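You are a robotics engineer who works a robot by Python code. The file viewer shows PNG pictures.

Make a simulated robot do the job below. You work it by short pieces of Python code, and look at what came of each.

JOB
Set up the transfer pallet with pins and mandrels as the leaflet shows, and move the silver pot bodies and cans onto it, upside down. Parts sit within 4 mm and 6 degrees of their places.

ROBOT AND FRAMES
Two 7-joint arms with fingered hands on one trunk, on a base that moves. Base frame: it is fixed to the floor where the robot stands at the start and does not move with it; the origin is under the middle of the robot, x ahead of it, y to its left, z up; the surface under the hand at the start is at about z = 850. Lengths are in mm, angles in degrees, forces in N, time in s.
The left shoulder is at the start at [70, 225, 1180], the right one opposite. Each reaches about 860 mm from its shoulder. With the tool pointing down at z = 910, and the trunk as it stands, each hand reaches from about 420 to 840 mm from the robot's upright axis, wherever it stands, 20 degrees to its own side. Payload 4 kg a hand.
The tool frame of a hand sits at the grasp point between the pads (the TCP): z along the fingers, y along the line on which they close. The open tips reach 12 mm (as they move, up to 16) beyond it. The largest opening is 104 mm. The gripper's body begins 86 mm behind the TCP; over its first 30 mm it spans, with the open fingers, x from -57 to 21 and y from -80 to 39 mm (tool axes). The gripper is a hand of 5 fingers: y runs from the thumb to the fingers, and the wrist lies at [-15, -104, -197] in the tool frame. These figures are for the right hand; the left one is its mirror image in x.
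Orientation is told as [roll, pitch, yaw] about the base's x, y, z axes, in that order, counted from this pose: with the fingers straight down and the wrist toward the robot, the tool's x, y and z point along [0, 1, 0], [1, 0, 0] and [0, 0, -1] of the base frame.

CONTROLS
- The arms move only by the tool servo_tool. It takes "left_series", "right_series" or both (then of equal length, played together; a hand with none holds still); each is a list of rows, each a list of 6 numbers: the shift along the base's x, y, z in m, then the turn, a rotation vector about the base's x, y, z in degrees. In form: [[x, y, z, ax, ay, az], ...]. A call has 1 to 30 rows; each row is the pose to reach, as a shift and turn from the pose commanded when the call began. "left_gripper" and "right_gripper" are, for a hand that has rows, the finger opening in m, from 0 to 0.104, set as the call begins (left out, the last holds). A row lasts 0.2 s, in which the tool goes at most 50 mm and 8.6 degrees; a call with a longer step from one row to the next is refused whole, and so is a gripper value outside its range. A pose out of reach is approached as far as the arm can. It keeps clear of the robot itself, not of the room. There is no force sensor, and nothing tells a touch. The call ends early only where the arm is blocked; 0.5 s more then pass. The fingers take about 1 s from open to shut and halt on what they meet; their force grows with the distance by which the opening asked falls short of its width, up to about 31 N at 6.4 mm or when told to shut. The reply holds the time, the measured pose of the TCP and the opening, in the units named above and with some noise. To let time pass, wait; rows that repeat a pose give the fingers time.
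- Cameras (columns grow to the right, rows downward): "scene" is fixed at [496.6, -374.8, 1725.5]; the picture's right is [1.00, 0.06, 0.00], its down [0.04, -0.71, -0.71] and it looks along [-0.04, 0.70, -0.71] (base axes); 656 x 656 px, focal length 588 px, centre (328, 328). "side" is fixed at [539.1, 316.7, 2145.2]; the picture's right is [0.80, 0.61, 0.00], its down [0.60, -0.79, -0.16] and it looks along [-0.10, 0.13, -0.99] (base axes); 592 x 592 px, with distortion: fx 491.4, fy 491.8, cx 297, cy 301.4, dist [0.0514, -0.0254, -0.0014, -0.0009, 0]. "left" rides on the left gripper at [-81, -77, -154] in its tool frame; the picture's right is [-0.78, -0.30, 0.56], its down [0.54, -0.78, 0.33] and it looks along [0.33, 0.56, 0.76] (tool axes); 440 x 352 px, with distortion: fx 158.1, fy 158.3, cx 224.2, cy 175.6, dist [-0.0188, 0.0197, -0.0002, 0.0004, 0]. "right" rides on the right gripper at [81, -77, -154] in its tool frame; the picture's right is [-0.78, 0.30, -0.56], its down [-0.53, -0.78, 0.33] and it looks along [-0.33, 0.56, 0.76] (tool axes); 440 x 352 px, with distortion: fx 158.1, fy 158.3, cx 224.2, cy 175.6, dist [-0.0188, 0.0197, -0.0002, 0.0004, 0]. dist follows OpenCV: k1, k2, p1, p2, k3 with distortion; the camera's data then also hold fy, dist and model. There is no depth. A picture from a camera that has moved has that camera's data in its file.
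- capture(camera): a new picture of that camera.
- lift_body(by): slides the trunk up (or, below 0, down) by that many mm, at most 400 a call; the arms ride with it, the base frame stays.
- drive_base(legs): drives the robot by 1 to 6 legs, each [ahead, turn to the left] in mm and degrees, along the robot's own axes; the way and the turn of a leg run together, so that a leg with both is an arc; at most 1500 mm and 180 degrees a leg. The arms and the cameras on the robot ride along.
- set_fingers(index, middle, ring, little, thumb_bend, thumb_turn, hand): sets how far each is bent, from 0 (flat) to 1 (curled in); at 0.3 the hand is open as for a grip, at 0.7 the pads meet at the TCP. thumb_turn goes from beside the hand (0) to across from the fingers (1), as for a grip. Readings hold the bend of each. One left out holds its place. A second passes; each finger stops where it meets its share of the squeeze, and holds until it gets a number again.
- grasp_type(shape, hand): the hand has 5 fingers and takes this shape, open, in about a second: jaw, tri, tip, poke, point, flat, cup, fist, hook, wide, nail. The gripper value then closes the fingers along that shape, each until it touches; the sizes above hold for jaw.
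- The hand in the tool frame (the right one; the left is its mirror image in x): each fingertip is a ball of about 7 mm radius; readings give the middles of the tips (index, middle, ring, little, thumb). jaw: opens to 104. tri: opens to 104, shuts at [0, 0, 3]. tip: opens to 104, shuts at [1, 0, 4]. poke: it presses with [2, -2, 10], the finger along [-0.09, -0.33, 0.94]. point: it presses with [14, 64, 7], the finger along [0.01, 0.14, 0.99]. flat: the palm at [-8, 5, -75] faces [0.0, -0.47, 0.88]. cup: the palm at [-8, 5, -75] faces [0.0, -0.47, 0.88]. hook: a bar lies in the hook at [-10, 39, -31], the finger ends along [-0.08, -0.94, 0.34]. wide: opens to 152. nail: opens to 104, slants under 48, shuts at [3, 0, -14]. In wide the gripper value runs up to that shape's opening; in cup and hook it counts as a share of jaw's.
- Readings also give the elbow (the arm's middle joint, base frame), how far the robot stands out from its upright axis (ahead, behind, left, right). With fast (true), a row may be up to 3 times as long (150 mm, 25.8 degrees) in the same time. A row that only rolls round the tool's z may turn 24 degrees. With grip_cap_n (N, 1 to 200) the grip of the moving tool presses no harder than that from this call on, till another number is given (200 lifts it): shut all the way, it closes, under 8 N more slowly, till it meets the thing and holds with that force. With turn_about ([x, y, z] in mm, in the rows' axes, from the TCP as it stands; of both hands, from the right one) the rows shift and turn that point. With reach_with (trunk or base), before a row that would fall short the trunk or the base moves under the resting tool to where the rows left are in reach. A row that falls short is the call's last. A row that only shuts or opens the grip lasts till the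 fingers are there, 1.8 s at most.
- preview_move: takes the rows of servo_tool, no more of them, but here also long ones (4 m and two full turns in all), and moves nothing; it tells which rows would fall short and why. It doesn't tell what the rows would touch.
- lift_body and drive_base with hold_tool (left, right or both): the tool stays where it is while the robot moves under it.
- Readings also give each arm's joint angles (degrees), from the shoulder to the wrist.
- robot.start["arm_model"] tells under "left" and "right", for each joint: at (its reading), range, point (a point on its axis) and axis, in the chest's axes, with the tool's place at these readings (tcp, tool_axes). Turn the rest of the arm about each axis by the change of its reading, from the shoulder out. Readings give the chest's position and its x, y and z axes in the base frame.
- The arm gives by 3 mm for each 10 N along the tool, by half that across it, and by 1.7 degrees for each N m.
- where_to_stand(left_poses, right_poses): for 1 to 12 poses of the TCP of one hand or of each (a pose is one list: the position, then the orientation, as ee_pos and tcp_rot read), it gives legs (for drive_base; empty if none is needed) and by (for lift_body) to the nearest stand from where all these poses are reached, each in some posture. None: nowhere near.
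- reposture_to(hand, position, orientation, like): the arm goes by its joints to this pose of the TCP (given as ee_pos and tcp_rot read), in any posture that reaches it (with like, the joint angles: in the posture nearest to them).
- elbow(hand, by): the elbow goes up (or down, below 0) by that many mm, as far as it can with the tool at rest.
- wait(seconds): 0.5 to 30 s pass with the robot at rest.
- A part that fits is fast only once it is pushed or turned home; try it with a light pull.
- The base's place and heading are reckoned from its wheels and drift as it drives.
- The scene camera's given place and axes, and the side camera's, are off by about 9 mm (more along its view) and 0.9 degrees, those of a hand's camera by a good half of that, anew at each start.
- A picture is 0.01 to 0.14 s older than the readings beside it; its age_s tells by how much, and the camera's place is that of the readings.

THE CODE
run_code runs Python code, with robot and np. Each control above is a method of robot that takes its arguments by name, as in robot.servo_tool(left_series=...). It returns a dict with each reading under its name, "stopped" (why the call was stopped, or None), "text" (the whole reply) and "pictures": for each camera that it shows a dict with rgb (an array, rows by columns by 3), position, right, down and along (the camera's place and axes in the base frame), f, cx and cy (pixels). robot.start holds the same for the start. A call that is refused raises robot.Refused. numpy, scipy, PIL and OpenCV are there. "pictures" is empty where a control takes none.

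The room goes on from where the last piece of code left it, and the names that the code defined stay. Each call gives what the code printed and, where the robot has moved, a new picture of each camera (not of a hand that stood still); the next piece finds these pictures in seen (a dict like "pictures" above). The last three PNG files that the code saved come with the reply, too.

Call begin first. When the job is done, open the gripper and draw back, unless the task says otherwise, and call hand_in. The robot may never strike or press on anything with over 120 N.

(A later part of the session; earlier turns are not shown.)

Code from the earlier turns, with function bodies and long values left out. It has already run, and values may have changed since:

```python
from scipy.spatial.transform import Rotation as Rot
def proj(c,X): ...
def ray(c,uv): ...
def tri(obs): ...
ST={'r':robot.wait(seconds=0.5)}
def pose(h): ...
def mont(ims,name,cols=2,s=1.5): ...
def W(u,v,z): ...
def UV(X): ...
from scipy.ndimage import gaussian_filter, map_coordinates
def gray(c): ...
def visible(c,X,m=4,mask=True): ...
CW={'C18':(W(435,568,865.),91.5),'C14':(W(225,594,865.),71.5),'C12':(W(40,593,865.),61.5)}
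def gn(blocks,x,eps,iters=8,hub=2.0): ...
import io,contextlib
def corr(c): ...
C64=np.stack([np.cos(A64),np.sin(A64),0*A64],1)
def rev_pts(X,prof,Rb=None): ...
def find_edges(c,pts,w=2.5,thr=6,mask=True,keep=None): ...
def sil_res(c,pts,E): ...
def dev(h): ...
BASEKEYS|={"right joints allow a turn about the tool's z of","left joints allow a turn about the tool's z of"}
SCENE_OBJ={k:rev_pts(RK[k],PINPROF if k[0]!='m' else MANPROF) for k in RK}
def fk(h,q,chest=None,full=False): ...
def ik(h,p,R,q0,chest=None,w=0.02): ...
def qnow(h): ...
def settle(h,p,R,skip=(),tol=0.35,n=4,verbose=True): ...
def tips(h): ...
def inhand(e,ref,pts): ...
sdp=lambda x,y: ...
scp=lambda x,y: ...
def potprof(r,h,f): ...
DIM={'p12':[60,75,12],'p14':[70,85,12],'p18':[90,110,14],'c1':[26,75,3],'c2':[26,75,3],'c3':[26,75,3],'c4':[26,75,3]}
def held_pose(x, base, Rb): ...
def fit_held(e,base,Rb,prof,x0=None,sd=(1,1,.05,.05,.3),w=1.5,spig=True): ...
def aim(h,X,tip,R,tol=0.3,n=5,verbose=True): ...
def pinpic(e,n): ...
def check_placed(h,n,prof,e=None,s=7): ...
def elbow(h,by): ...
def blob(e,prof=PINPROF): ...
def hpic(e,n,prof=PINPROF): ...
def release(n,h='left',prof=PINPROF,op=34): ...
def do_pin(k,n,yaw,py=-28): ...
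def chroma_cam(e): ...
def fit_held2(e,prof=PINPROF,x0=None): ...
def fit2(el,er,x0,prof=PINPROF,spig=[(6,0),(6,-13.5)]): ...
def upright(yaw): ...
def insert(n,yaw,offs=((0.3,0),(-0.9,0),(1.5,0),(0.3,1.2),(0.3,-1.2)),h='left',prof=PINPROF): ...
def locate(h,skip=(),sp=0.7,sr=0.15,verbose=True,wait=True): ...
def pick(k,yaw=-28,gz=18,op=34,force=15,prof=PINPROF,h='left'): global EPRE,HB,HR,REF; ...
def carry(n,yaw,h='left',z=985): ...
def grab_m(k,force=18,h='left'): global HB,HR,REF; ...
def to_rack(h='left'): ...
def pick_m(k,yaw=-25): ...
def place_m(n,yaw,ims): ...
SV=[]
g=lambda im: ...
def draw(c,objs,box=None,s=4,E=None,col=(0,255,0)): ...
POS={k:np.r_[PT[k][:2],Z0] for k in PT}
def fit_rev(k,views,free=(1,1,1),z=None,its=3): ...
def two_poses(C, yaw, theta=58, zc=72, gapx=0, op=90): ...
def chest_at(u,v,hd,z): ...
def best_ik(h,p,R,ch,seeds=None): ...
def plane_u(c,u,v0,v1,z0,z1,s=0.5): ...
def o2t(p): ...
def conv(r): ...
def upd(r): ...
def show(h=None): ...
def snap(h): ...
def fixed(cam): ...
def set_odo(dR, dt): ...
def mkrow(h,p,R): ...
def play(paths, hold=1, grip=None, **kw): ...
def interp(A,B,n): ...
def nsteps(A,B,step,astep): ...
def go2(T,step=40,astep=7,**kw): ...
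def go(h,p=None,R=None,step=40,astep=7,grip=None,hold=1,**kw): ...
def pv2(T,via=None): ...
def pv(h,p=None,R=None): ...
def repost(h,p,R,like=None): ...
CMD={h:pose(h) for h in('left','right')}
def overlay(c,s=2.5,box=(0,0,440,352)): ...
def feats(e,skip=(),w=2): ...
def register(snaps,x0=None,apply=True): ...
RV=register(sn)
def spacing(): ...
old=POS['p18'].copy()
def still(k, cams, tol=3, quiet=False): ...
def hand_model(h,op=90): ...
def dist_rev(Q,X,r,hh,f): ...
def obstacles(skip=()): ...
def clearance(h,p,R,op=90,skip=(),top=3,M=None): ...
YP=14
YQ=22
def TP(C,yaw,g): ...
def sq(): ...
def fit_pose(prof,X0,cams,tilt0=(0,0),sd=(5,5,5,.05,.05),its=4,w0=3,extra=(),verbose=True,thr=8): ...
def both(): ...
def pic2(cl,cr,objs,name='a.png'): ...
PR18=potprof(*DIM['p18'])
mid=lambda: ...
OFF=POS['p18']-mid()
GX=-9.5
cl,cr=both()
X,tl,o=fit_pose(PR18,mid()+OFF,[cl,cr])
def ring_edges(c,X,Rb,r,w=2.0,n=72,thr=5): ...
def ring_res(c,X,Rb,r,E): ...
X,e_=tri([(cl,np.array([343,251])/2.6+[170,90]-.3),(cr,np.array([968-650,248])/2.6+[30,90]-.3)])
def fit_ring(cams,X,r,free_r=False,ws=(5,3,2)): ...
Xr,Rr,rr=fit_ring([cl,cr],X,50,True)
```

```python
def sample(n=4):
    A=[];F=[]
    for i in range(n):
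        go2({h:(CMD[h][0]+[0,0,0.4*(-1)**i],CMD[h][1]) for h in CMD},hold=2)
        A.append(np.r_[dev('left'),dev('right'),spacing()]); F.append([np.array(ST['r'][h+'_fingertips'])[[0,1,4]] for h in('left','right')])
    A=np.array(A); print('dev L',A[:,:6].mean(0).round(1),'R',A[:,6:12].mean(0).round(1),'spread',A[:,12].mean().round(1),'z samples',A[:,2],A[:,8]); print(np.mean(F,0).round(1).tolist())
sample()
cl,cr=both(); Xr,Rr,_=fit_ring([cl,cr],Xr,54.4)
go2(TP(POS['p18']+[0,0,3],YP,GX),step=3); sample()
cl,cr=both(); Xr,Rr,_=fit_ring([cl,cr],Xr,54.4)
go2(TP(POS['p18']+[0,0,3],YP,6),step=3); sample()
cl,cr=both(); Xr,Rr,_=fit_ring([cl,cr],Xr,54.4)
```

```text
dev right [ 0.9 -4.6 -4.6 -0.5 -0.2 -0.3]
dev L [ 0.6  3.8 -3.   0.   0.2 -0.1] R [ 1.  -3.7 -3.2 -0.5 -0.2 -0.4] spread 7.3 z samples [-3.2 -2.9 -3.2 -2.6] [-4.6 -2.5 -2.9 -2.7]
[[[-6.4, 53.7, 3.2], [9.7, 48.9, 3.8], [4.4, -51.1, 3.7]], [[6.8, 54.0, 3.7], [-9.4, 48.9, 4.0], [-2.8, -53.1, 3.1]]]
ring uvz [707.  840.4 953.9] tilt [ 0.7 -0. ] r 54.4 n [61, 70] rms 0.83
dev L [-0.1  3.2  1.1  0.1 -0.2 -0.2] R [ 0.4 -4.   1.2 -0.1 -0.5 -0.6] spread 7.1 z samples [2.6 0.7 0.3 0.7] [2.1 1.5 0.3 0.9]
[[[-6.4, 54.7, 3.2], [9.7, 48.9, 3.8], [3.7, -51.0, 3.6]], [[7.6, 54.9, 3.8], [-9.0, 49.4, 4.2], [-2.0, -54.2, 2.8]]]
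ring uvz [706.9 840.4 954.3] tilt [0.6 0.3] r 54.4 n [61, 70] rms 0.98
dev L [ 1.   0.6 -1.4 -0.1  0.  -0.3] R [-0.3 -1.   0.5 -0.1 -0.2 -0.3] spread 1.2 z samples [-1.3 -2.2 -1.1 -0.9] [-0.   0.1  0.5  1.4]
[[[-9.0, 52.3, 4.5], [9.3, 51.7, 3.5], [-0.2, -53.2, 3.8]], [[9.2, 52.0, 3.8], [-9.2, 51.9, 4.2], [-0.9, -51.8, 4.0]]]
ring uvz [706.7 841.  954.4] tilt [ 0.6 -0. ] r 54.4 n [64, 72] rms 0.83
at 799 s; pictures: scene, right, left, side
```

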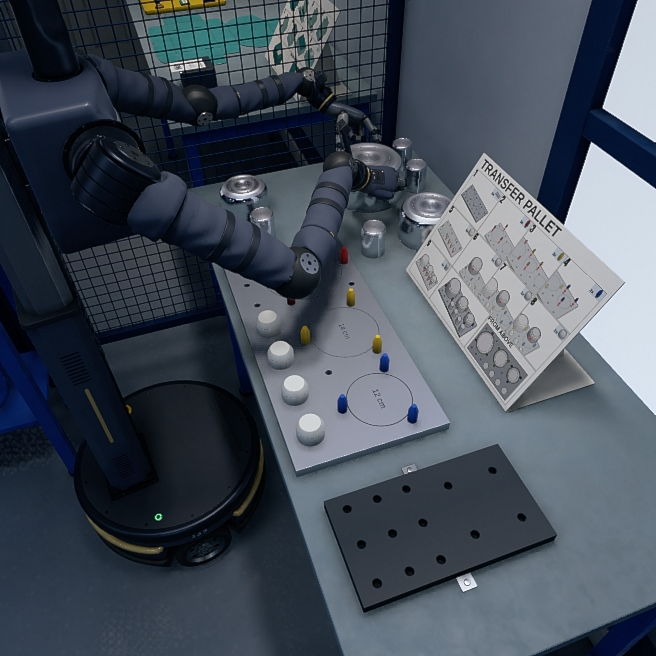

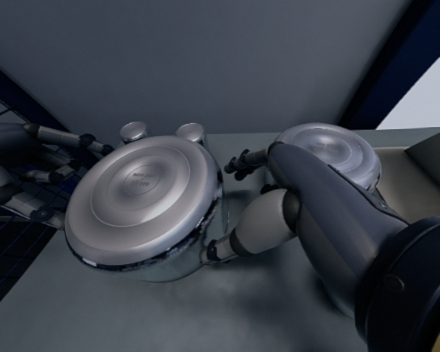

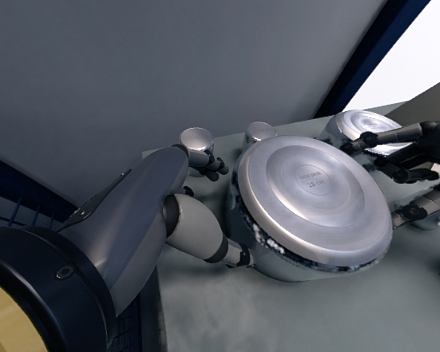

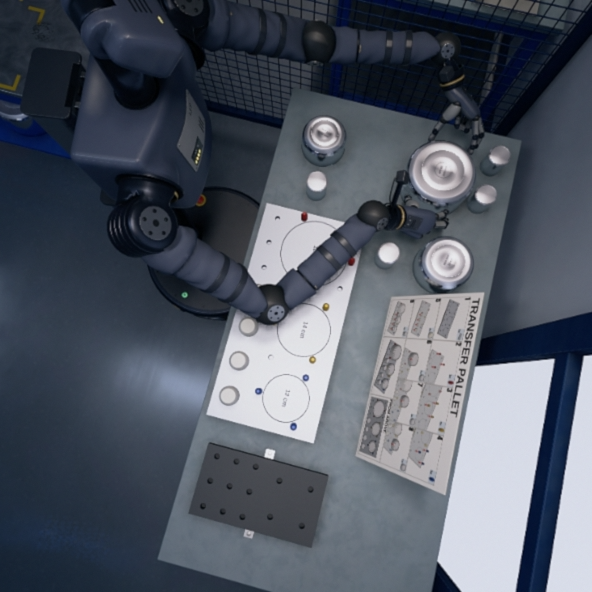

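```python
Xo,Ro,ro=fit_ring([SV[2],SV[0],RV[0]][:2],old+[0,0,105],54.4)
Xo,Ro,ro=fit_ring([SV[2]],old+[0,0,105],54.4)
Xn,Rn,rn=fit_ring([cl],Xr,54.4); Xn,Rn,rn=fit_ring([cr],Xr,54.4)
a=draw(SV[2],[Xo+(C64*54.4)@Ro.T],box=(290,60,440,190),s=4.4)
b=draw(cl,[],box=(215,120,410,300),s=3.3); c=draw(cr,[],box=(45,120,240,300),s=3.3)
scn=fixed('scene'); d=draw(scn,[],box=(320,130,430,230),s=6)
mont([g(a),g(d),g(b),g(c)],'a.png',2,1)
```

```text
ring uvz [764.  760.2 954.1] tilt [-0.2  0.7] r 54.4 n [72, 53] rms 0.5
ring uvz [763.8 760.  954.4] tilt [-0.  1.] r 54.4 n [72] rms 0.52
ring uvz [706.1 841.2 953.8] tilt [ 0.2 -0. ] r 54.4 n [64] rms 0.49
ring uvz [706.  840.4 955.4] tilt [ 0.  -0.4] r 54.4 n [72] rms 0.95
at 799 s; pictures: a.png
```

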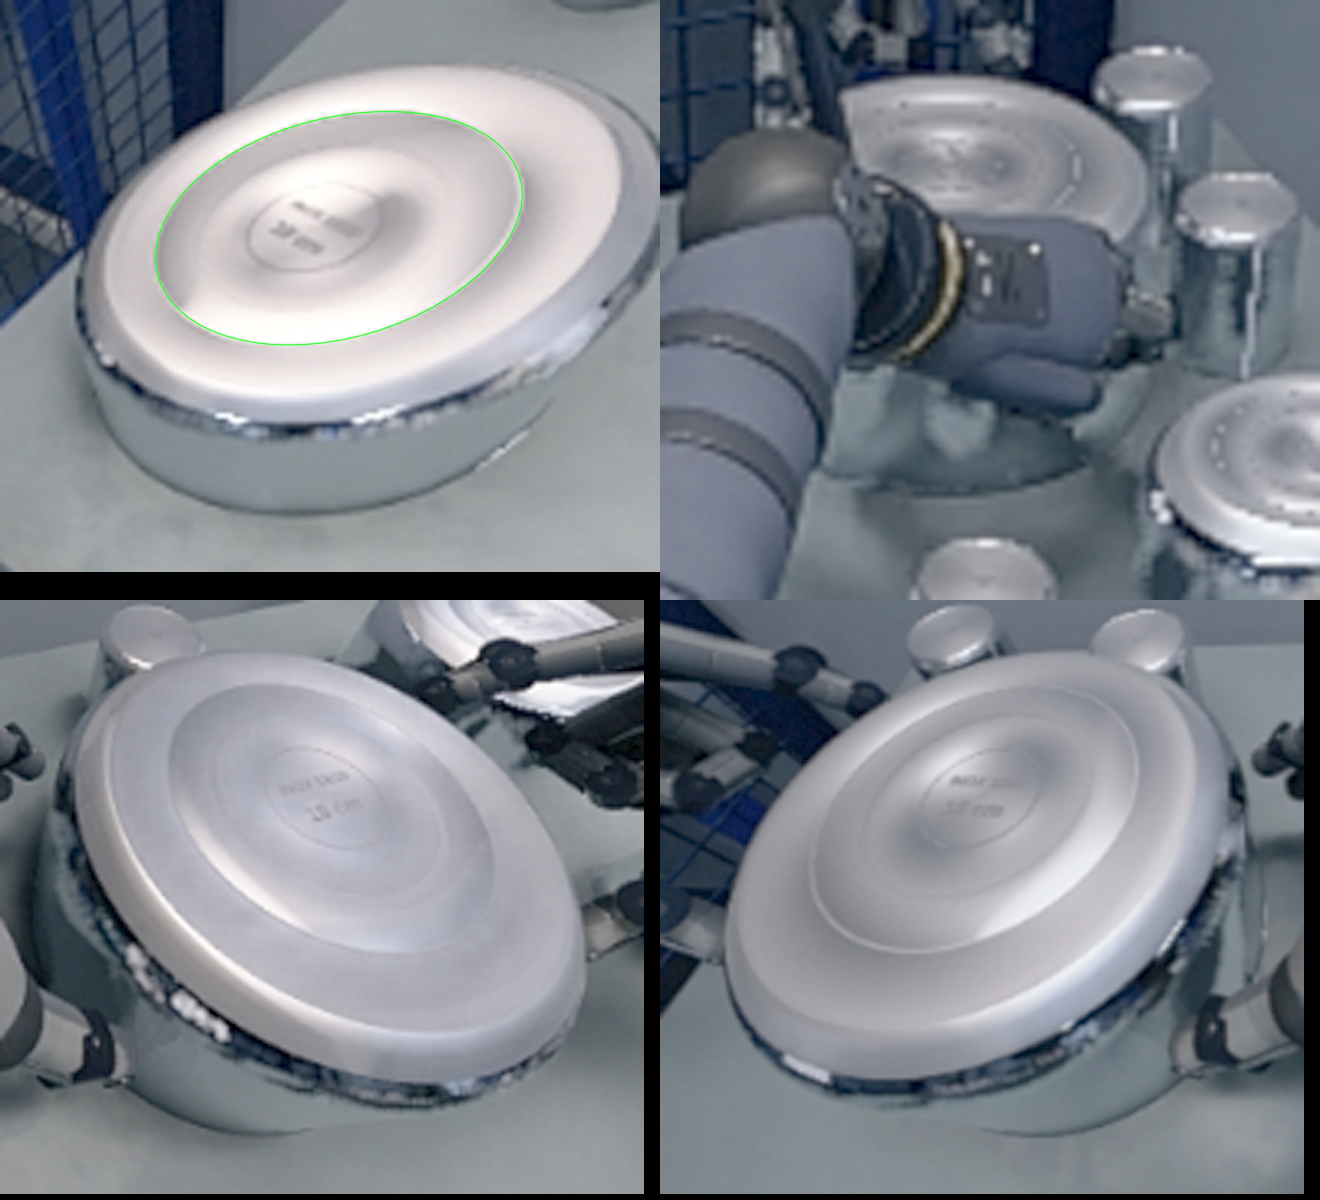

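```python
POS['p18'][:2]=(POS['p18'][:2]+Xr[:2])/2; DIM['p18']=[90,104.5,23]; PR18=potprof(*DIM['p18'])
ZC=61
T=TP(POS['p18'],YP,5); print([(h,clearance(h,*T[h],skip=['p18'])) for h in T])
T=TP(CW['C18'][0],YQ,3); print([(h,clearance(h,*T[h],skip=['p18'])) for h in T])
go2(TP(POS['p18'],YP,5),step=4); sq()
GX=-14
go2(TP(POS['p18'],YP,GX),step=3); sample(2)
for dz in (4,8,12,16):
    go2(TP(POS['p18']+[0,0,dz],YP,GX),step=2); print('dz',dz); sample(2)
    cl,cr=both(); Xr,Rr,_=fit_ring([cl,cr],Xr+[0,0,1],54.4)
pic2(cl,cr,[Xr+(C64*54.4)@Rr.T,rev_pts(Xr-Rr[:,2]*103.3,PR18,Rr)])
```

```text
[('right', [('p14', 12), ('c2', 36), ('c3', 80)]), ('left', [('c4', 31), ('c3', 82), ('p12', 216)])]
[('right', [('R3', 10), ('Y1', 24), ('M1', 57)]), ('left', [('R2', 10), ('c1', 18), ('p12', 78)])]
spread 1.1 [ 1.8 -0.2 -0.8 -0.2  0.  -0.3] [-0.6 -2.   1.3 -0.2 -0.2 -0.2]
    left [-9.0, 52.3, 4.5] [9.3, 51.7, 3.5] [-0.2, -53.2, 3.8]
    right [9.2, 52.0, 3.8] [-9.2, 51.9, 4.2] [-0.9, -51.8, 4.0]
dev right [ 1.8 -7.2 -1.4 -0.7 -0.3 -0.7]
dev left [-0.3  6.3 -0.6  0.4  0.1  0. ]
dev left [-1.5  6.7 -2.2  0.4  0.   0.3]
dev right [ 2.1 -7.6 -1.  -0.7 -0.2 -0.7]
dev left [-1.5  8.5 -1.7  0.5 -0.2  0.1]
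dev right [ 1.8 -7.9 -0.8 -0.7 -0.5 -0.5]
dev L [-1.5  7.6 -2.   0.4 -0.1  0.2] R [ 2.  -7.8 -0.9 -0.7 -0.4 -0.6] spread 15.7 z samples [-2.2 -1.7] [-1.  -0.8]
[[[-9.0, 54.2, 3.4], [9.3, 51.7, 3.5], [1.1, -54.9, 2.2]], [[9.0, 53.9, 4.0], [-9.2, 51.9, 4.2], [-1.2, -55.4, 2.6]]]
dev right [ 3.8 -5.7 -4.2 -1.  -0.3 -0.3]
dev left [-0.3  9.6 -3.6  0.5  0.2  0.2]
dz 4
dev left [-0.2  9.7 -3.5  0.5  0.2  0.2]
dev right [ 3.8 -7.7 -3.4 -1.  -0.4 -0.4]
dev left [-0.3 10.  -3.2  0.4  0.3  0.3]
dev right [ 4.1 -7.9 -3.  -1.  -0.4 -0.4]
dev L [-0.2  9.8 -3.4  0.4  0.2  0.2] R [ 4.  -7.8 -3.2 -1.  -0.4 -0.4] spread 18.1 z samples [-3.5 -3.2] [-3.4 -3. ]
[[[-9.1, 52.6, 3.8], [9.3, 51.7, 3.5], [0.2, -54.8, 3.9]], [[9.4, 51.7, 3.5], [-9.2, 51.9, 4.2], [-1.5, -53.7, 2.6]]]
ring uvz [707.7 842.  956.1] tilt [1.2 0.7] r 54.4 n [63, 71] rms 1.08
dev right [ 5.4 -9.4 -6.4 -0.9 -0.5 -0.3]
dev left [-0.9 10.8 -3.5  0.3  0.3  0.3]
dz 8
dev left [-1.1 11.2 -3.6  0.4  0.4  0.3]
dev right [ 3.3 -8.5 -5.6 -1.  -0.6 -0.2]
dev left [-2.  11.2 -1.7  0.3  0.5  0.4]
dev right [ 3.4 -8.5 -5.2 -1.1 -0.6 -0.4]
dev L [-1.6 11.2 -2.6  0.4  0.4  0.4] R [ 3.4 -8.5 -5.4 -1.  -0.6 -0.3] spread 20.3 z samples [-3.6 -1.7] [-5.6 -5.2]
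[[[-8.2, 52.5, 4.0], [9.3, 51.7, 3.5], [0.5, -53.1, 3.0]], [[9.4, 51.7, 3.5], [-9.2, 51.9, 4.2], [-0.6, -54.9, 2.5]]]
ring uvz [707.4 842.2 959.3] tilt [0.8 0.5] r 54.4 n [64, 71] rms 0.9
dev right [ 5.4 -7.9 -4.8 -1.  -0.6 -0.1]
dev left [-0.9  9.8 -2.7  0.4  0.6  0.6]
dz 12
dev left [-1.   9.7 -3.   0.4  0.6  0.6]
dev right [ 5.3 -7.8 -5.  -1.  -0.6 -0.1]
dev left [-0.9 11.2 -2.6  0.4  0.6  0.5]
dev right [ 5.5 -7.9 -4.6 -1.  -0.6 -0.1]
dev L [-1.  10.4 -2.8  0.4  0.6  0.6] R [ 5.4 -7.8 -4.8 -1.  -0.6 -0.1] spread 19.3 z samples [-3.  -2.6] [-5.  -4.6]
[[[-8.0, 52.6, 3.6], [9.3, 51.7, 3.5], [0.4, -53.2, 3.0]], [[9.4, 51.7, 3.5], [-9.2, 51.9, 4.2], [-0.6, -54.9, 2.5]]]
ring uvz [707.3 843.2 963.2] tilt [0.7 0.7] r 54.4 n [62, 68] rms 0.91
dev right [ 4.5 -8.8 -4.8 -1.1 -0.4 -0.2]
dev left [-1.7  9.7 -4.2  0.4  0.6  0.6]
dz 16
dev left [-0.9 10.9 -2.9  0.4  0.6  0.6]
dev right [ 5.  -8.5 -5.4 -1.1 -0.3 -0.2]
dev left [-0.9 11.  -2.6  0.4  0.6  0.6]
dev right [ 4.7 -8.3 -5.  -1.1 -0.3 -0.2]
dev L [-0.9 11.  -2.8  0.4  0.6  0.6] R [ 4.8 -8.4 -5.2 -1.1 -0.3 -0.2] spread 20.2 z samples [-2.9 -2.6] [-5.4 -5. ]
[[[-8.0, 52.6, 3.6], [9.3, 51.7, 3.5], [0.4, -53.7, 3.2]], [[9.4, 51.7, 3.5], [-9.2, 51.9, 4.2], [-0.6, -54.9, 2.5]]]
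ring uvz [707.2 842.9 966.8] tilt [1.6 0.7] r 54.4 n [63, 65] rms 0.88
at 818 s; pictures: scene, right, left, side, a.png
```

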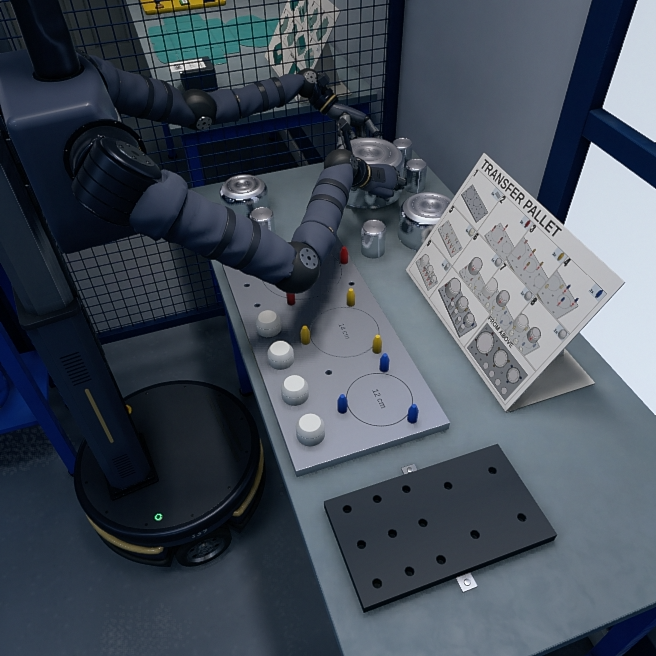

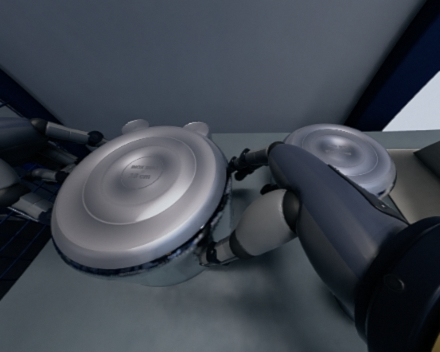

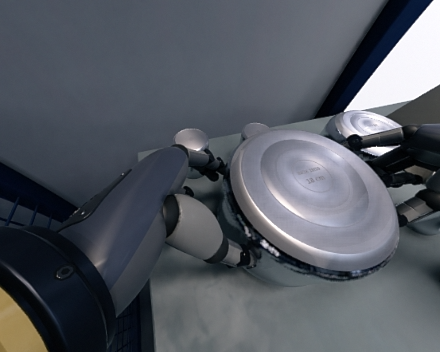

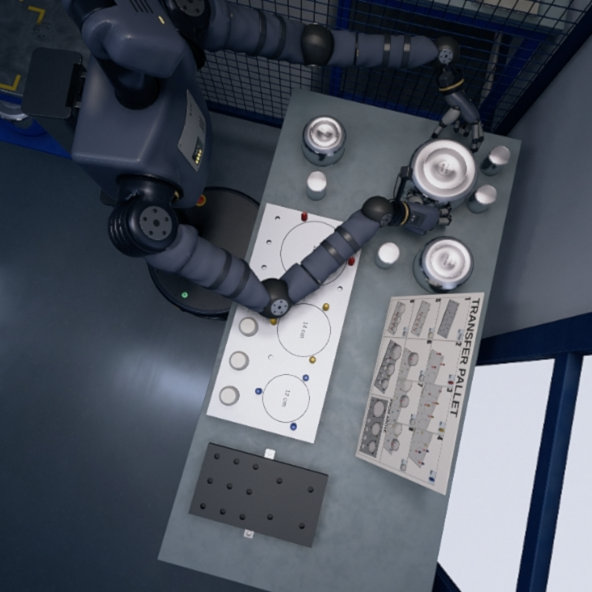

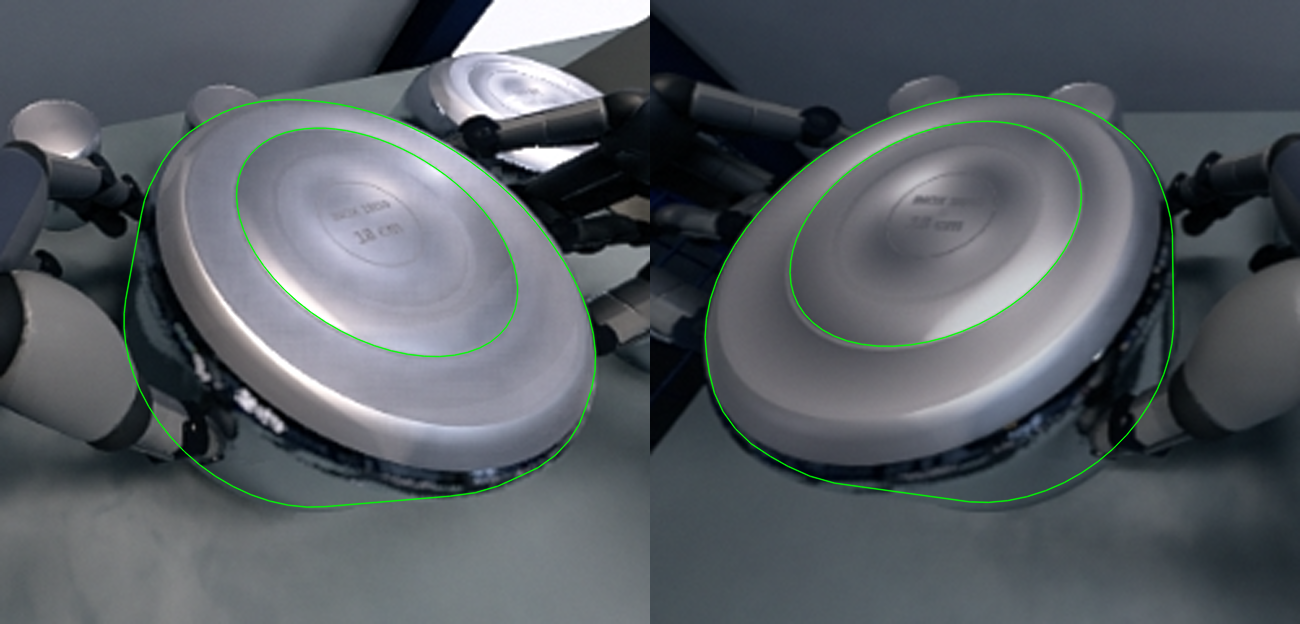

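```python
CQ=CW['C18'][0].copy(); C0=POS['p18'].copy()
SAG=(C0[2]+16)-(Xr[2]-103.4); print('sag',SAG,'pot vs cmd',UV(Xr-C0)[:2])
way=[(C0+[0,0,16],YP),(np.r_[C0[:2],946.],YP),(np.r_[(C0*0.3+CQ*0.7)[:2],946.],20),(np.r_[CQ[:2],928.],24),(np.r_[CQ[:2],874.],24)]
paths={h:[] for h in CMD}
for C,yw in way[1:]:
    T=TP(C,yw,GX)
    for h in T: paths[h].append(T[h])
print(robot.preview_move(**{h+'_series':[mkrow(h,*pp) for pp in paths[h]] for h in paths})['text'][:500])
for h in paths:
    q=qnow(h)
    for pp in paths[h]:
        q,e_,m=ik(h,*pp,q); pts=fk(h,q,None,True)[2]; print(h,q.round(),round(e_,1),round(m),'elbow',UV(pts[3]).round())
```

```text
sag 3.407183234108402 pot vs cmd [-0.13393826  3.5424922 ]
every row is in reach
left fingertips at the last pose, as now bent (base frame): [[382.0, 703.0, 936.0], [376.0, 715.0, 925.0], [300.0, 732.0, 959.0], [292.0, 742.0, 957.0], [285.0, 659.0, 931.0]]
right fingertips at the last pose, as now bent (base frame): [[435.0, 578.0, 938.0], [440.0, 565.0, 926.0], [402.0, 497.0, 960.0], [404.0, 484.0, 958.0], [338.0, 535.0, 933.0]]
left [ 57.  21. -21.  52.  71. -70.   3.] 0.0 44 elbow [ 892.  453. 1087.]
left [ 28.  24. -32. 119.  41. -72.  57.] 0.0 25 elbow [891. 341. 980.]
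left [ 24.  20. -50. 132.  17. -77.  78.] 0.0 12 elbow [866. 324. 959.]
left [ 20.  24. -54. 127.  13. -67.  79.] 0.0 17 elbow [880. 297. 955.]
right [ 54.  16. -54.  86.  23. -63.  91.] 0.0 39 elbow [ 266.  538. 1063.]
right [ 31.  60. -45. 135.  33. -57.  97.] 0.0 9 elbow [  38.  401. 1099.]
right [ 26.  92. -57. 143.  19. -28. 114.] 0.0 1 elbow [ -24.  320. 1240.]
right [ 12.  85. -52. 137.   5. -27. 120.] 0.0 7 elbow [ -20.  327. 1202.]
at 818 s; pictures: scene, side
```

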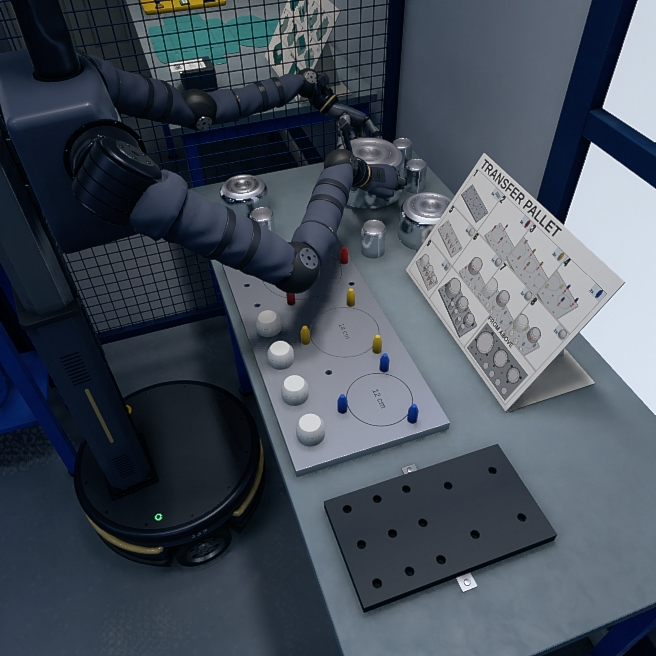

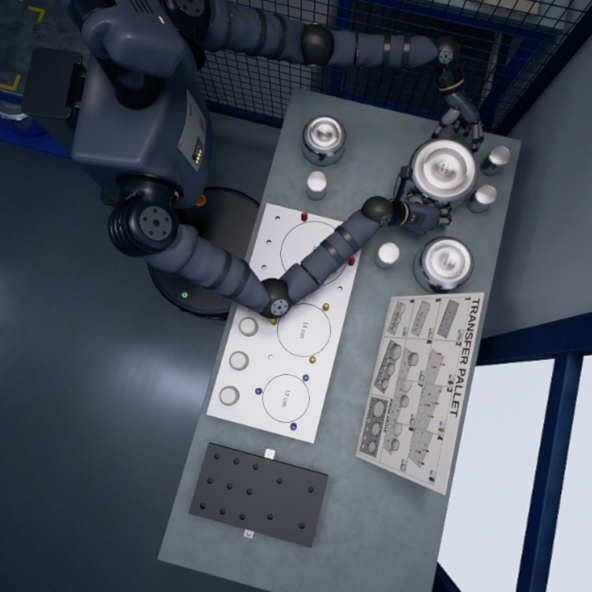

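```python
def lift2(by):
    z0=ST['r']['chest position'][2]; r=upd(robot.lift_body(by=by))
    for h in CMD: CMD[h]=(CMD[h][0]+[0,0,by],CMD[h][1])
    print('chest',round(ST['r']['chest position'][2]-z0,1),{k:r[k] for k in r if k not in BASEKEYS}); return r
go2(TP(C0+[0,0,3],YP,GX),step=2); sq()
lift2(6); sq()
cl,cr=both(); Xr,Rr,_=fit_ring([cl,cr],np.r_[Xr[:2],960],54.4)
sample(2)
cl,cr=both(); Xr,Rr,_=fit_ring([cl,cr],Xr,54.4)
```

```text
dev right [ 3.8 -8.9 -3.2 -1.1 -0.3 -0.2]
dev left [-0.5 10.8 -1.3  0.3  0.3  0.5]
spread 20.2 [-0.5 10.8 -1.3  0.3  0.3  0.5] [ 3.8 -8.9 -3.2 -1.1 -0.3 -0.2]
    left [-8.0, 52.6, 3.6] [9.3, 51.7, 3.5] [-0.2, -53.6, 3.4]
    right [9.4, 51.7, 3.5] [-9.2, 51.9, 4.2] [-0.6, -54.9, 2.5]
chest 5.9 {}
spread 20.4 [-1.3 11.4 -3.6  0.3  0.5  0.4] [ 5.1 -8.  -4.  -1.1 -0.4 -0.2]
    left [-8.0, 52.6, 3.6] [9.3, 51.7, 3.5] [-0.2, -53.6, 3.4]
    right [9.4, 51.7, 3.5] [-9.2, 51.9, 4.2] [0.0, -53.1, 3.4]
ring uvz [707.8 843.3 960.4] tilt [1.2 0.9] r 54.4 n [65, 71] rms 1.17
dev left [-1.4 11.5 -3.6  0.4  0.4  0.5]
dev right [ 4.2 -9.4 -5.  -1.1 -0.4 -0.3]
dev left [ 0.   9.6 -0.9  0.4  0.3  0.5]
dev right [ 4.3 -9.7 -4.7 -1.1 -0.3 -0.3]
dev L [-0.7 10.6 -2.2  0.4  0.4  0.5] R [ 4.2 -9.6 -4.8 -1.1 -0.4 -0.3] spread 20.7 z samples [-3.6 -0.9] [-5.  -4.7]
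[[[-8.6, 51.8, 3.6], [9.3, 51.7, 3.5], [-0.4, -54.8, 2.2]], [[8.4, 52.0, 3.8], [-9.2, 51.9, 4.2], [0.5, -53.7, 2.1]]]
ring uvz [705.9 842.  961.2] tilt [1.6 0.8] r 54.4 n [63, 67] rms 0.92
at 823 s; pictures: scene, right, left, side
```

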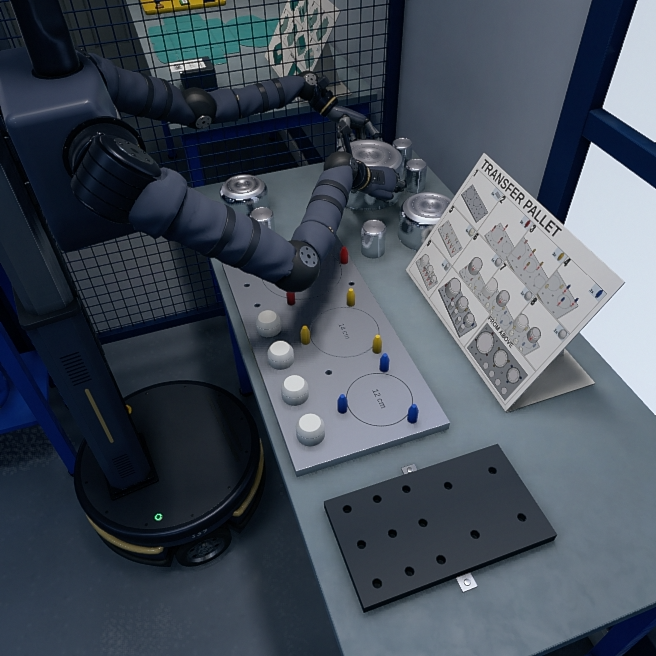

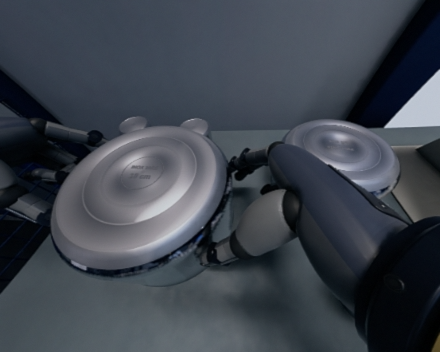

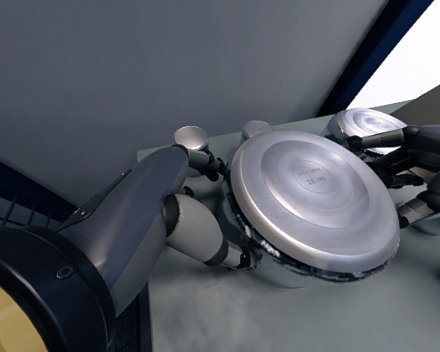

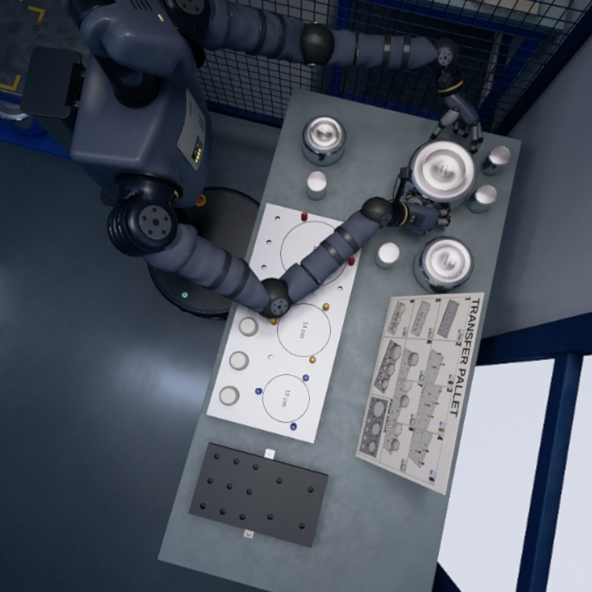

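```python
RINGOFF=Xr-mid()
def track(tag=''):
    global Xr,Rr,cl,cr
    cl,cr=both(); Xr,Rr,_=fit_ring([cl,cr],mid()+RINGOFF,54.4); print(tag,'in hands',UV(Xr-mid()).round(1),'spread',round(spacing(),1))
print(UV(RINGOFF))
lift2(25); track()
lift2(65); track(); show()
pic2(cl,cr,[Xr+(C64*54.4)@Rr.T,rev_pts(Xr-Rr[:,2]*103.3,PR18,Rr)])
```

```text
[-0.53623334  1.05977653 43.72886103]
chest 25.5 {}
ring uvz [707.  842.7 985.9] tilt [1.7 1. ] r 54.4 n [62, 69] rms 1.04
 in hands [-0.9  1.4 43.3] spread 19.2
chest 64.5 {}
ring uvz [ 706.   842.6 1050.3] tilt [1.1 0.8] r 54.4 n [65, 70] rms 0.82
 in hands [-1.4  1.5 43.6] spread 19.0
left uvz [ 789.2  852.8 1007.9] [-40.6   0.2  18.8] gap 90.1 q [ 54.  17. -18.  38.  71. -63. -12.] elb uvz [ 871.  454. 1166.]
right uvz [ 625.5  829.5 1005.5] [39.8 -0.1  9.3] gap 90.3 q [ 47.  16. -58.  79.  17. -52.  93.] elb uvz [ 264.  511. 1127.]
at 827 s; pictures: scene, right, left, side, a.png
```

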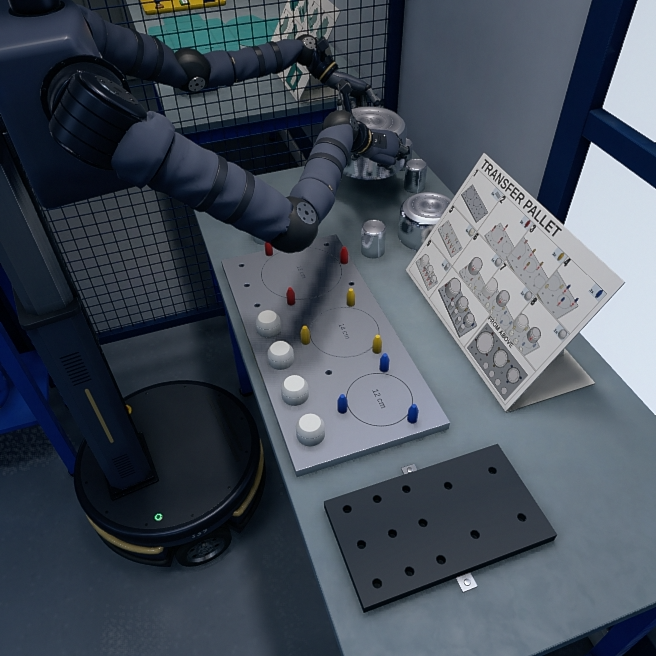

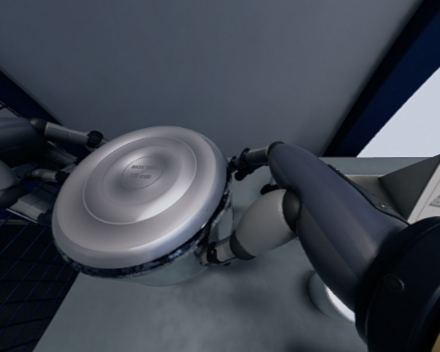

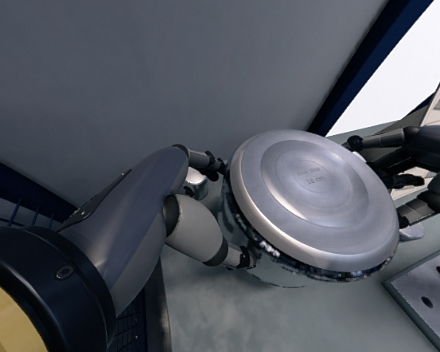

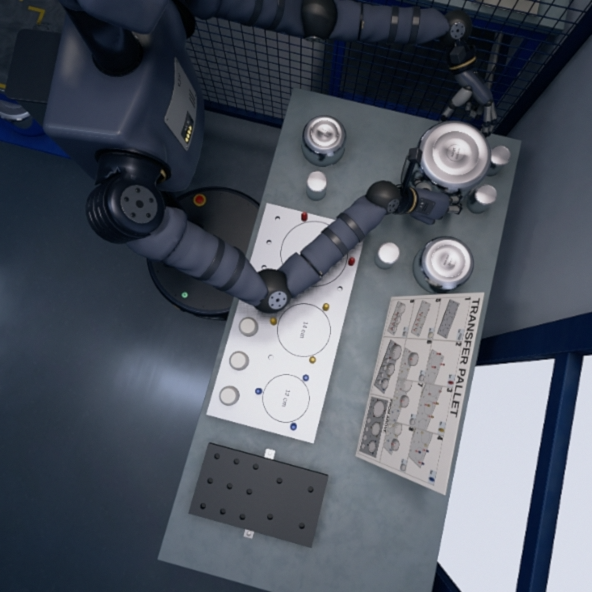

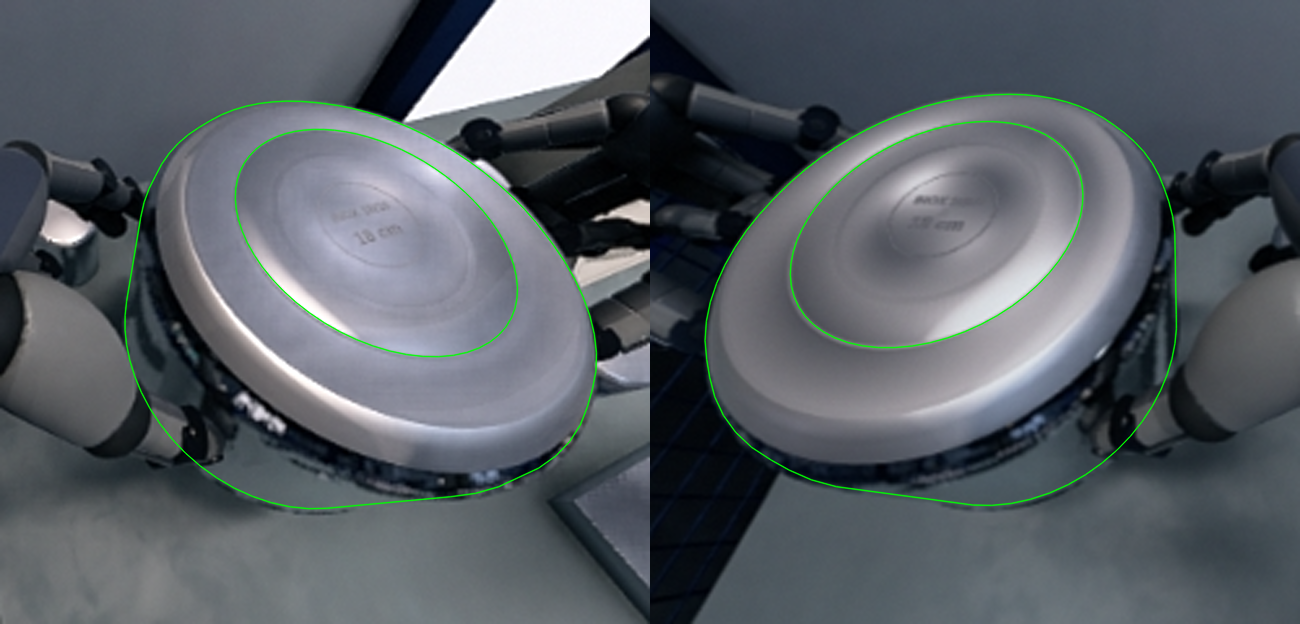

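```python
CC=[C0+[0,0,99],YP]
def carry2(C,yw,step=12):
    n=max(1,int(np.ceil(max(np.linalg.norm(C-CC[0])/step,abs(yw-CC[1])/1.5)))); paths={h:[] for h in CMD}
    ss=np.arange(1,n+1)/n
    if n>3: n+=2; t=np.arange(1,n+1)/n; ss=0.5*t+0.5*(3*t*t-2*t**3)
    for s in ss:
        T=TP(CC[0]*(1-s)+C*s,CC[1]*(1-s)+yw*s,GX)
        for h in T: paths[h].append(T[h])
    with contextlib.redirect_stdout(io.StringIO()) as f: play(paths)
    t=f.getvalue()
    if 'NOTE' in t: print(t)
    CC[0]=np.array(C,float); CC[1]=yw
print([np.round(TP(*CC,GX)[h][0]-CMD[h][0],2) for h in CMD])
A0=CC[0].copy(); B0=np.r_[CQ[:2],A0[2]]
for s in (0.25,0.5,0.75):
    carry2(A0*(1-s)+B0*s,YP+(24-YP)*s); track(s); show()
    if abs((Xr-mid())[2]-43.6)>3 or spacing()<12: print('slip?'); break
else:
    carry2(np.r_[CQ[:2],932.],24); track(); show()
pic2(cl,cr,[Xr+(C64*54.4)@Rr.T,rev_pts(Xr-Rr[:,2]*103.3,PR18,Rr)]+[SCENE_OBJ[n] for n in('R1','R2','R3')])
```

```text
[array([0., 0., 0.]), array([0., 0., 0.])]
ring uvz [ 638.6  776.8 1052.2] tilt [1.  0.5] r 54.4 n [62, 72] rms 0.86
0.25 in hands [-0.4  1.5 43.7] spread 18.9
left uvz [ 721.1  784.4 1009.6] [-40.5   0.2  20.9] gap 89.5 q [ 36.  20. -20.  75.  62. -62.  13.] elb uvz [ 881.  379. 1095.]
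right uvz [ 556.8  766.  1007.3] [40.1 -0.1 11.7] gap 91.2 q [ 39.  30. -55. 100.  18. -54.  93.] elb uvz [ 178.  470. 1113.]
ring uvz [ 571.3  709.7 1052.2] tilt [0.3 1.1] r 54.4 n [64, 72] rms 0.93
0.5 in hands [-0.4  1.3 44.2] spread 18.1
left uvz [ 653.8  713.9 1009. ] [-40.1   0.4  23.4] gap 90.4 q [ 23.  20. -23.  98.  48. -62.  31.] elb uvz [ 871.  323. 1059.]
right uvz [ 489.6  702.8 1007. ] [40.1  0.1 14. ] gap 91.0 q [ 30.  45. -53. 116.  20. -52.  95.] elb uvz [  98.  422. 1133.]
ring uvz [ 504.8  643.9 1051.3] tilt [-0.6 -0.1] r 54.4 n [66, 72] rms 1.15
0.75 in hands [ 0.7  1.4 42.8] spread 18.7
left uvz [ 586.6  644.8 1007.1] [-40.2   0.1  25.9] gap 91.7 q [ 12.  16. -27. 114.  31. -64.  44.] elb uvz [ 843.  269. 1029.]
right uvz [ 421.6  640.2 1009.8] [40.1  0.  16.5] gap 90.9 q [ 20.  63. -50. 127.  19. -42.  99.] elb uvz [  26.  367. 1186.]
ring uvz [ 435.8  577.1 1033.3] tilt [-0.1 -0.4] r 54.4 n [64, 72] rms 1.14
 in hands [ 1.   1.3 42.7] spread 17.7
left uvz [516.8 573.7 989.3] [-40.2   0.1  28.6] gap 90.5 q [  3.  13. -39. 122.  11. -63.  58.] elb uvz [ 813.  224. 1016.]
right uvz [352.8 577.8 991.9] [40.  -0.3 19.3] gap 90.9 q [ -2.  80. -42. 131.   1. -25. 116.] elb uvz [ -16.  320. 1269.]
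at 839 s; pictures: scene, right, left, side, a.png
```

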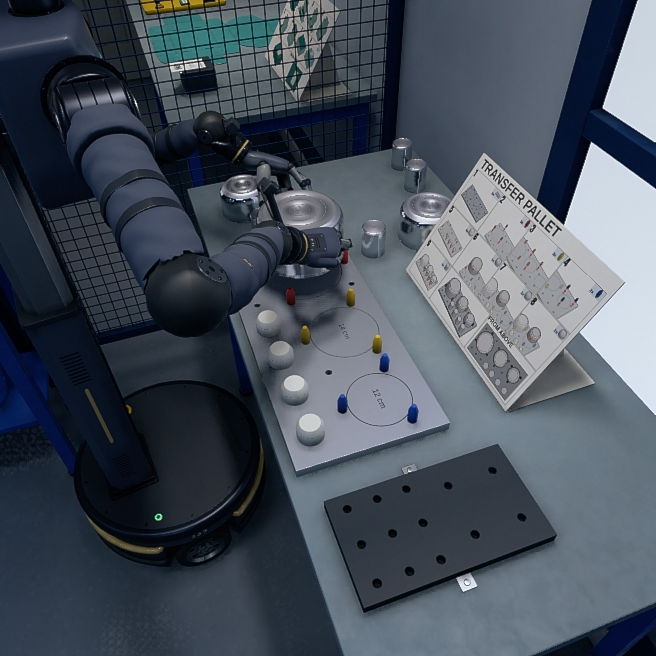

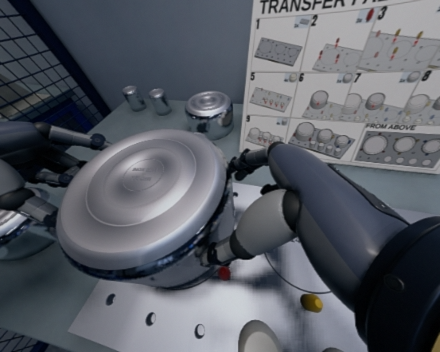

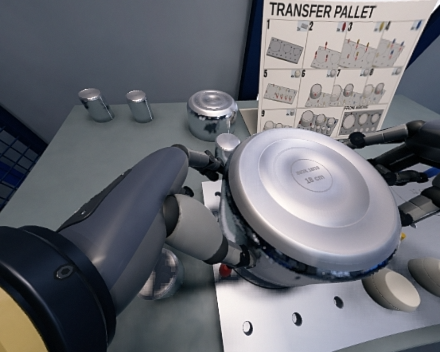

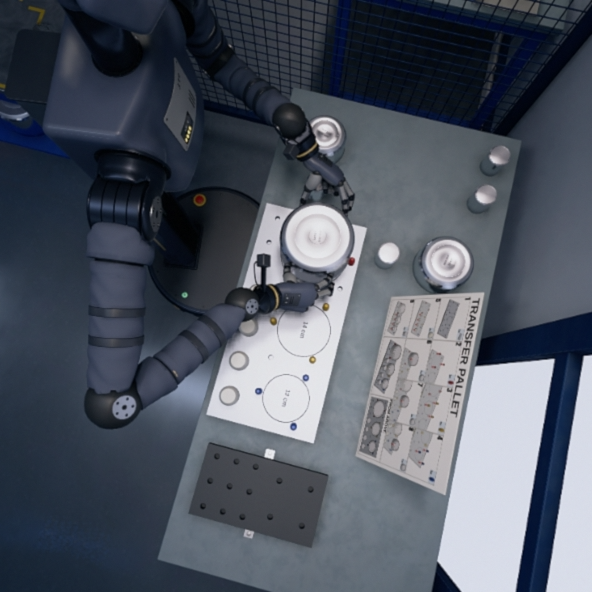

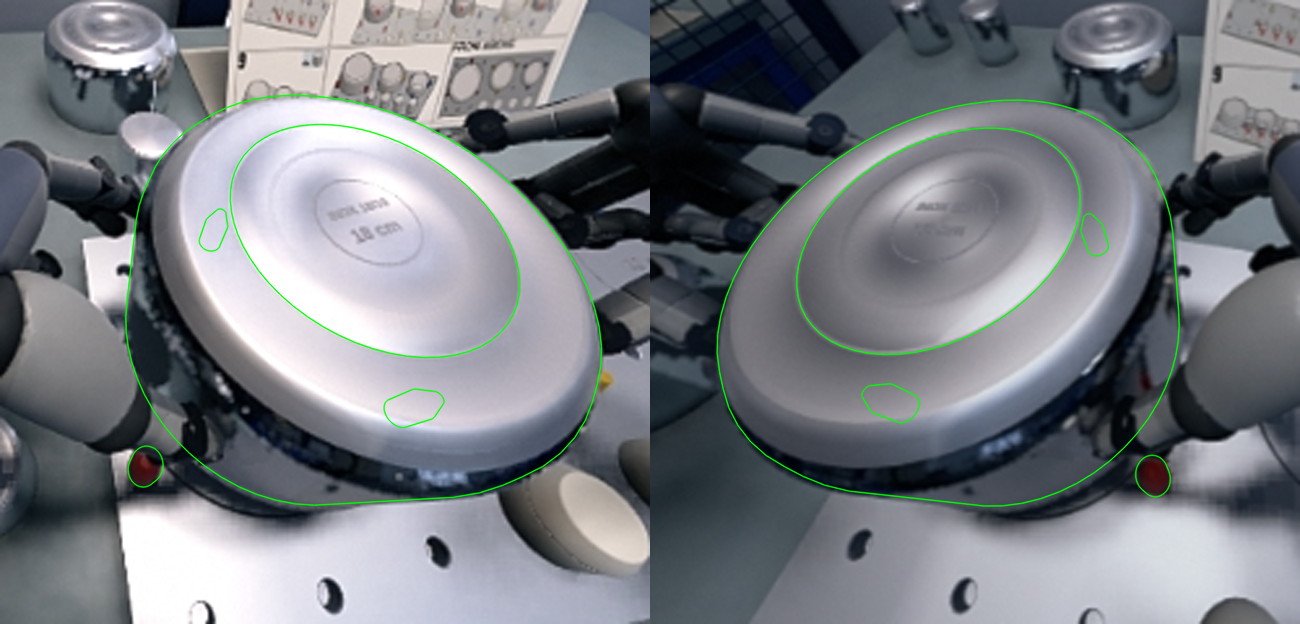

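```python
tgt=CQ+W(0,1.5,0.)
def rimc(): return Xr-Rr[:,2]*103.3
def zdev(): return (dev('left')[2]+dev('right')[2])/2
for z in (918,904,894,884,877):
    err=(Xr-tgt)*[1,1,0]
    carry2(np.r_[(CC[0]-err*(0.8 if z>890 else 0.4))[:2],z],24,step=4); track(z); print('   rim z',rimc()[2].round(1),'zdev',round(zdev(),1))
    if zdev()>-0.5: print('touch?'); break
pic2(cl,cr,[Xr+(C64*54.4)@Rr.T,rev_pts(CQ,PR18)]+[SCENE_OBJ[n] for n in('R2','R3')])
```

```text
ring uvz [ 435.3  574.5 1019.2] tilt [-0.1 -0.3] r 54.4 n [70, 72] rms 1.41
918 in hands [ 1.2  0.8 43.4] spread 17.9
   rim z 915.9 zdev -2.8
ring uvz [ 437.1  574.4 1004.1] tilt [-0.5 -0.4] r 54.4 n [67, 72] rms 1.09
904 in hands [ 0.5  0.7 42. ] spread 19.8
   rim z 900.8 zdev -2.6
ring uvz [435.8 573.6 995.5] tilt [-0.   0.1] r 54.4 n [70, 72] rms 1.1
894 in hands [ 0.5  0.9 43. ] spread 18.1
   rim z 892.2 zdev -2.1
ring uvz [436.1 574.3 985.5] tilt [-0.6 -0.2] r 54.4 n [70, 72] rms 1.09
884 in hands [ 1.2  1.5 43. ] spread 19.7
   rim z 882.2 zdev -2.1
ring uvz [436.5 573.3 979.7] tilt [-0.3  0.1] r 54.4 n [70, 72] rms 1.0
877 in hands [ 0.8  0.4 42.9] spread 18.8
   rim z 876.4 zdev -0.8
at 849 s; pictures: scene, right, left, side, a.png
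```

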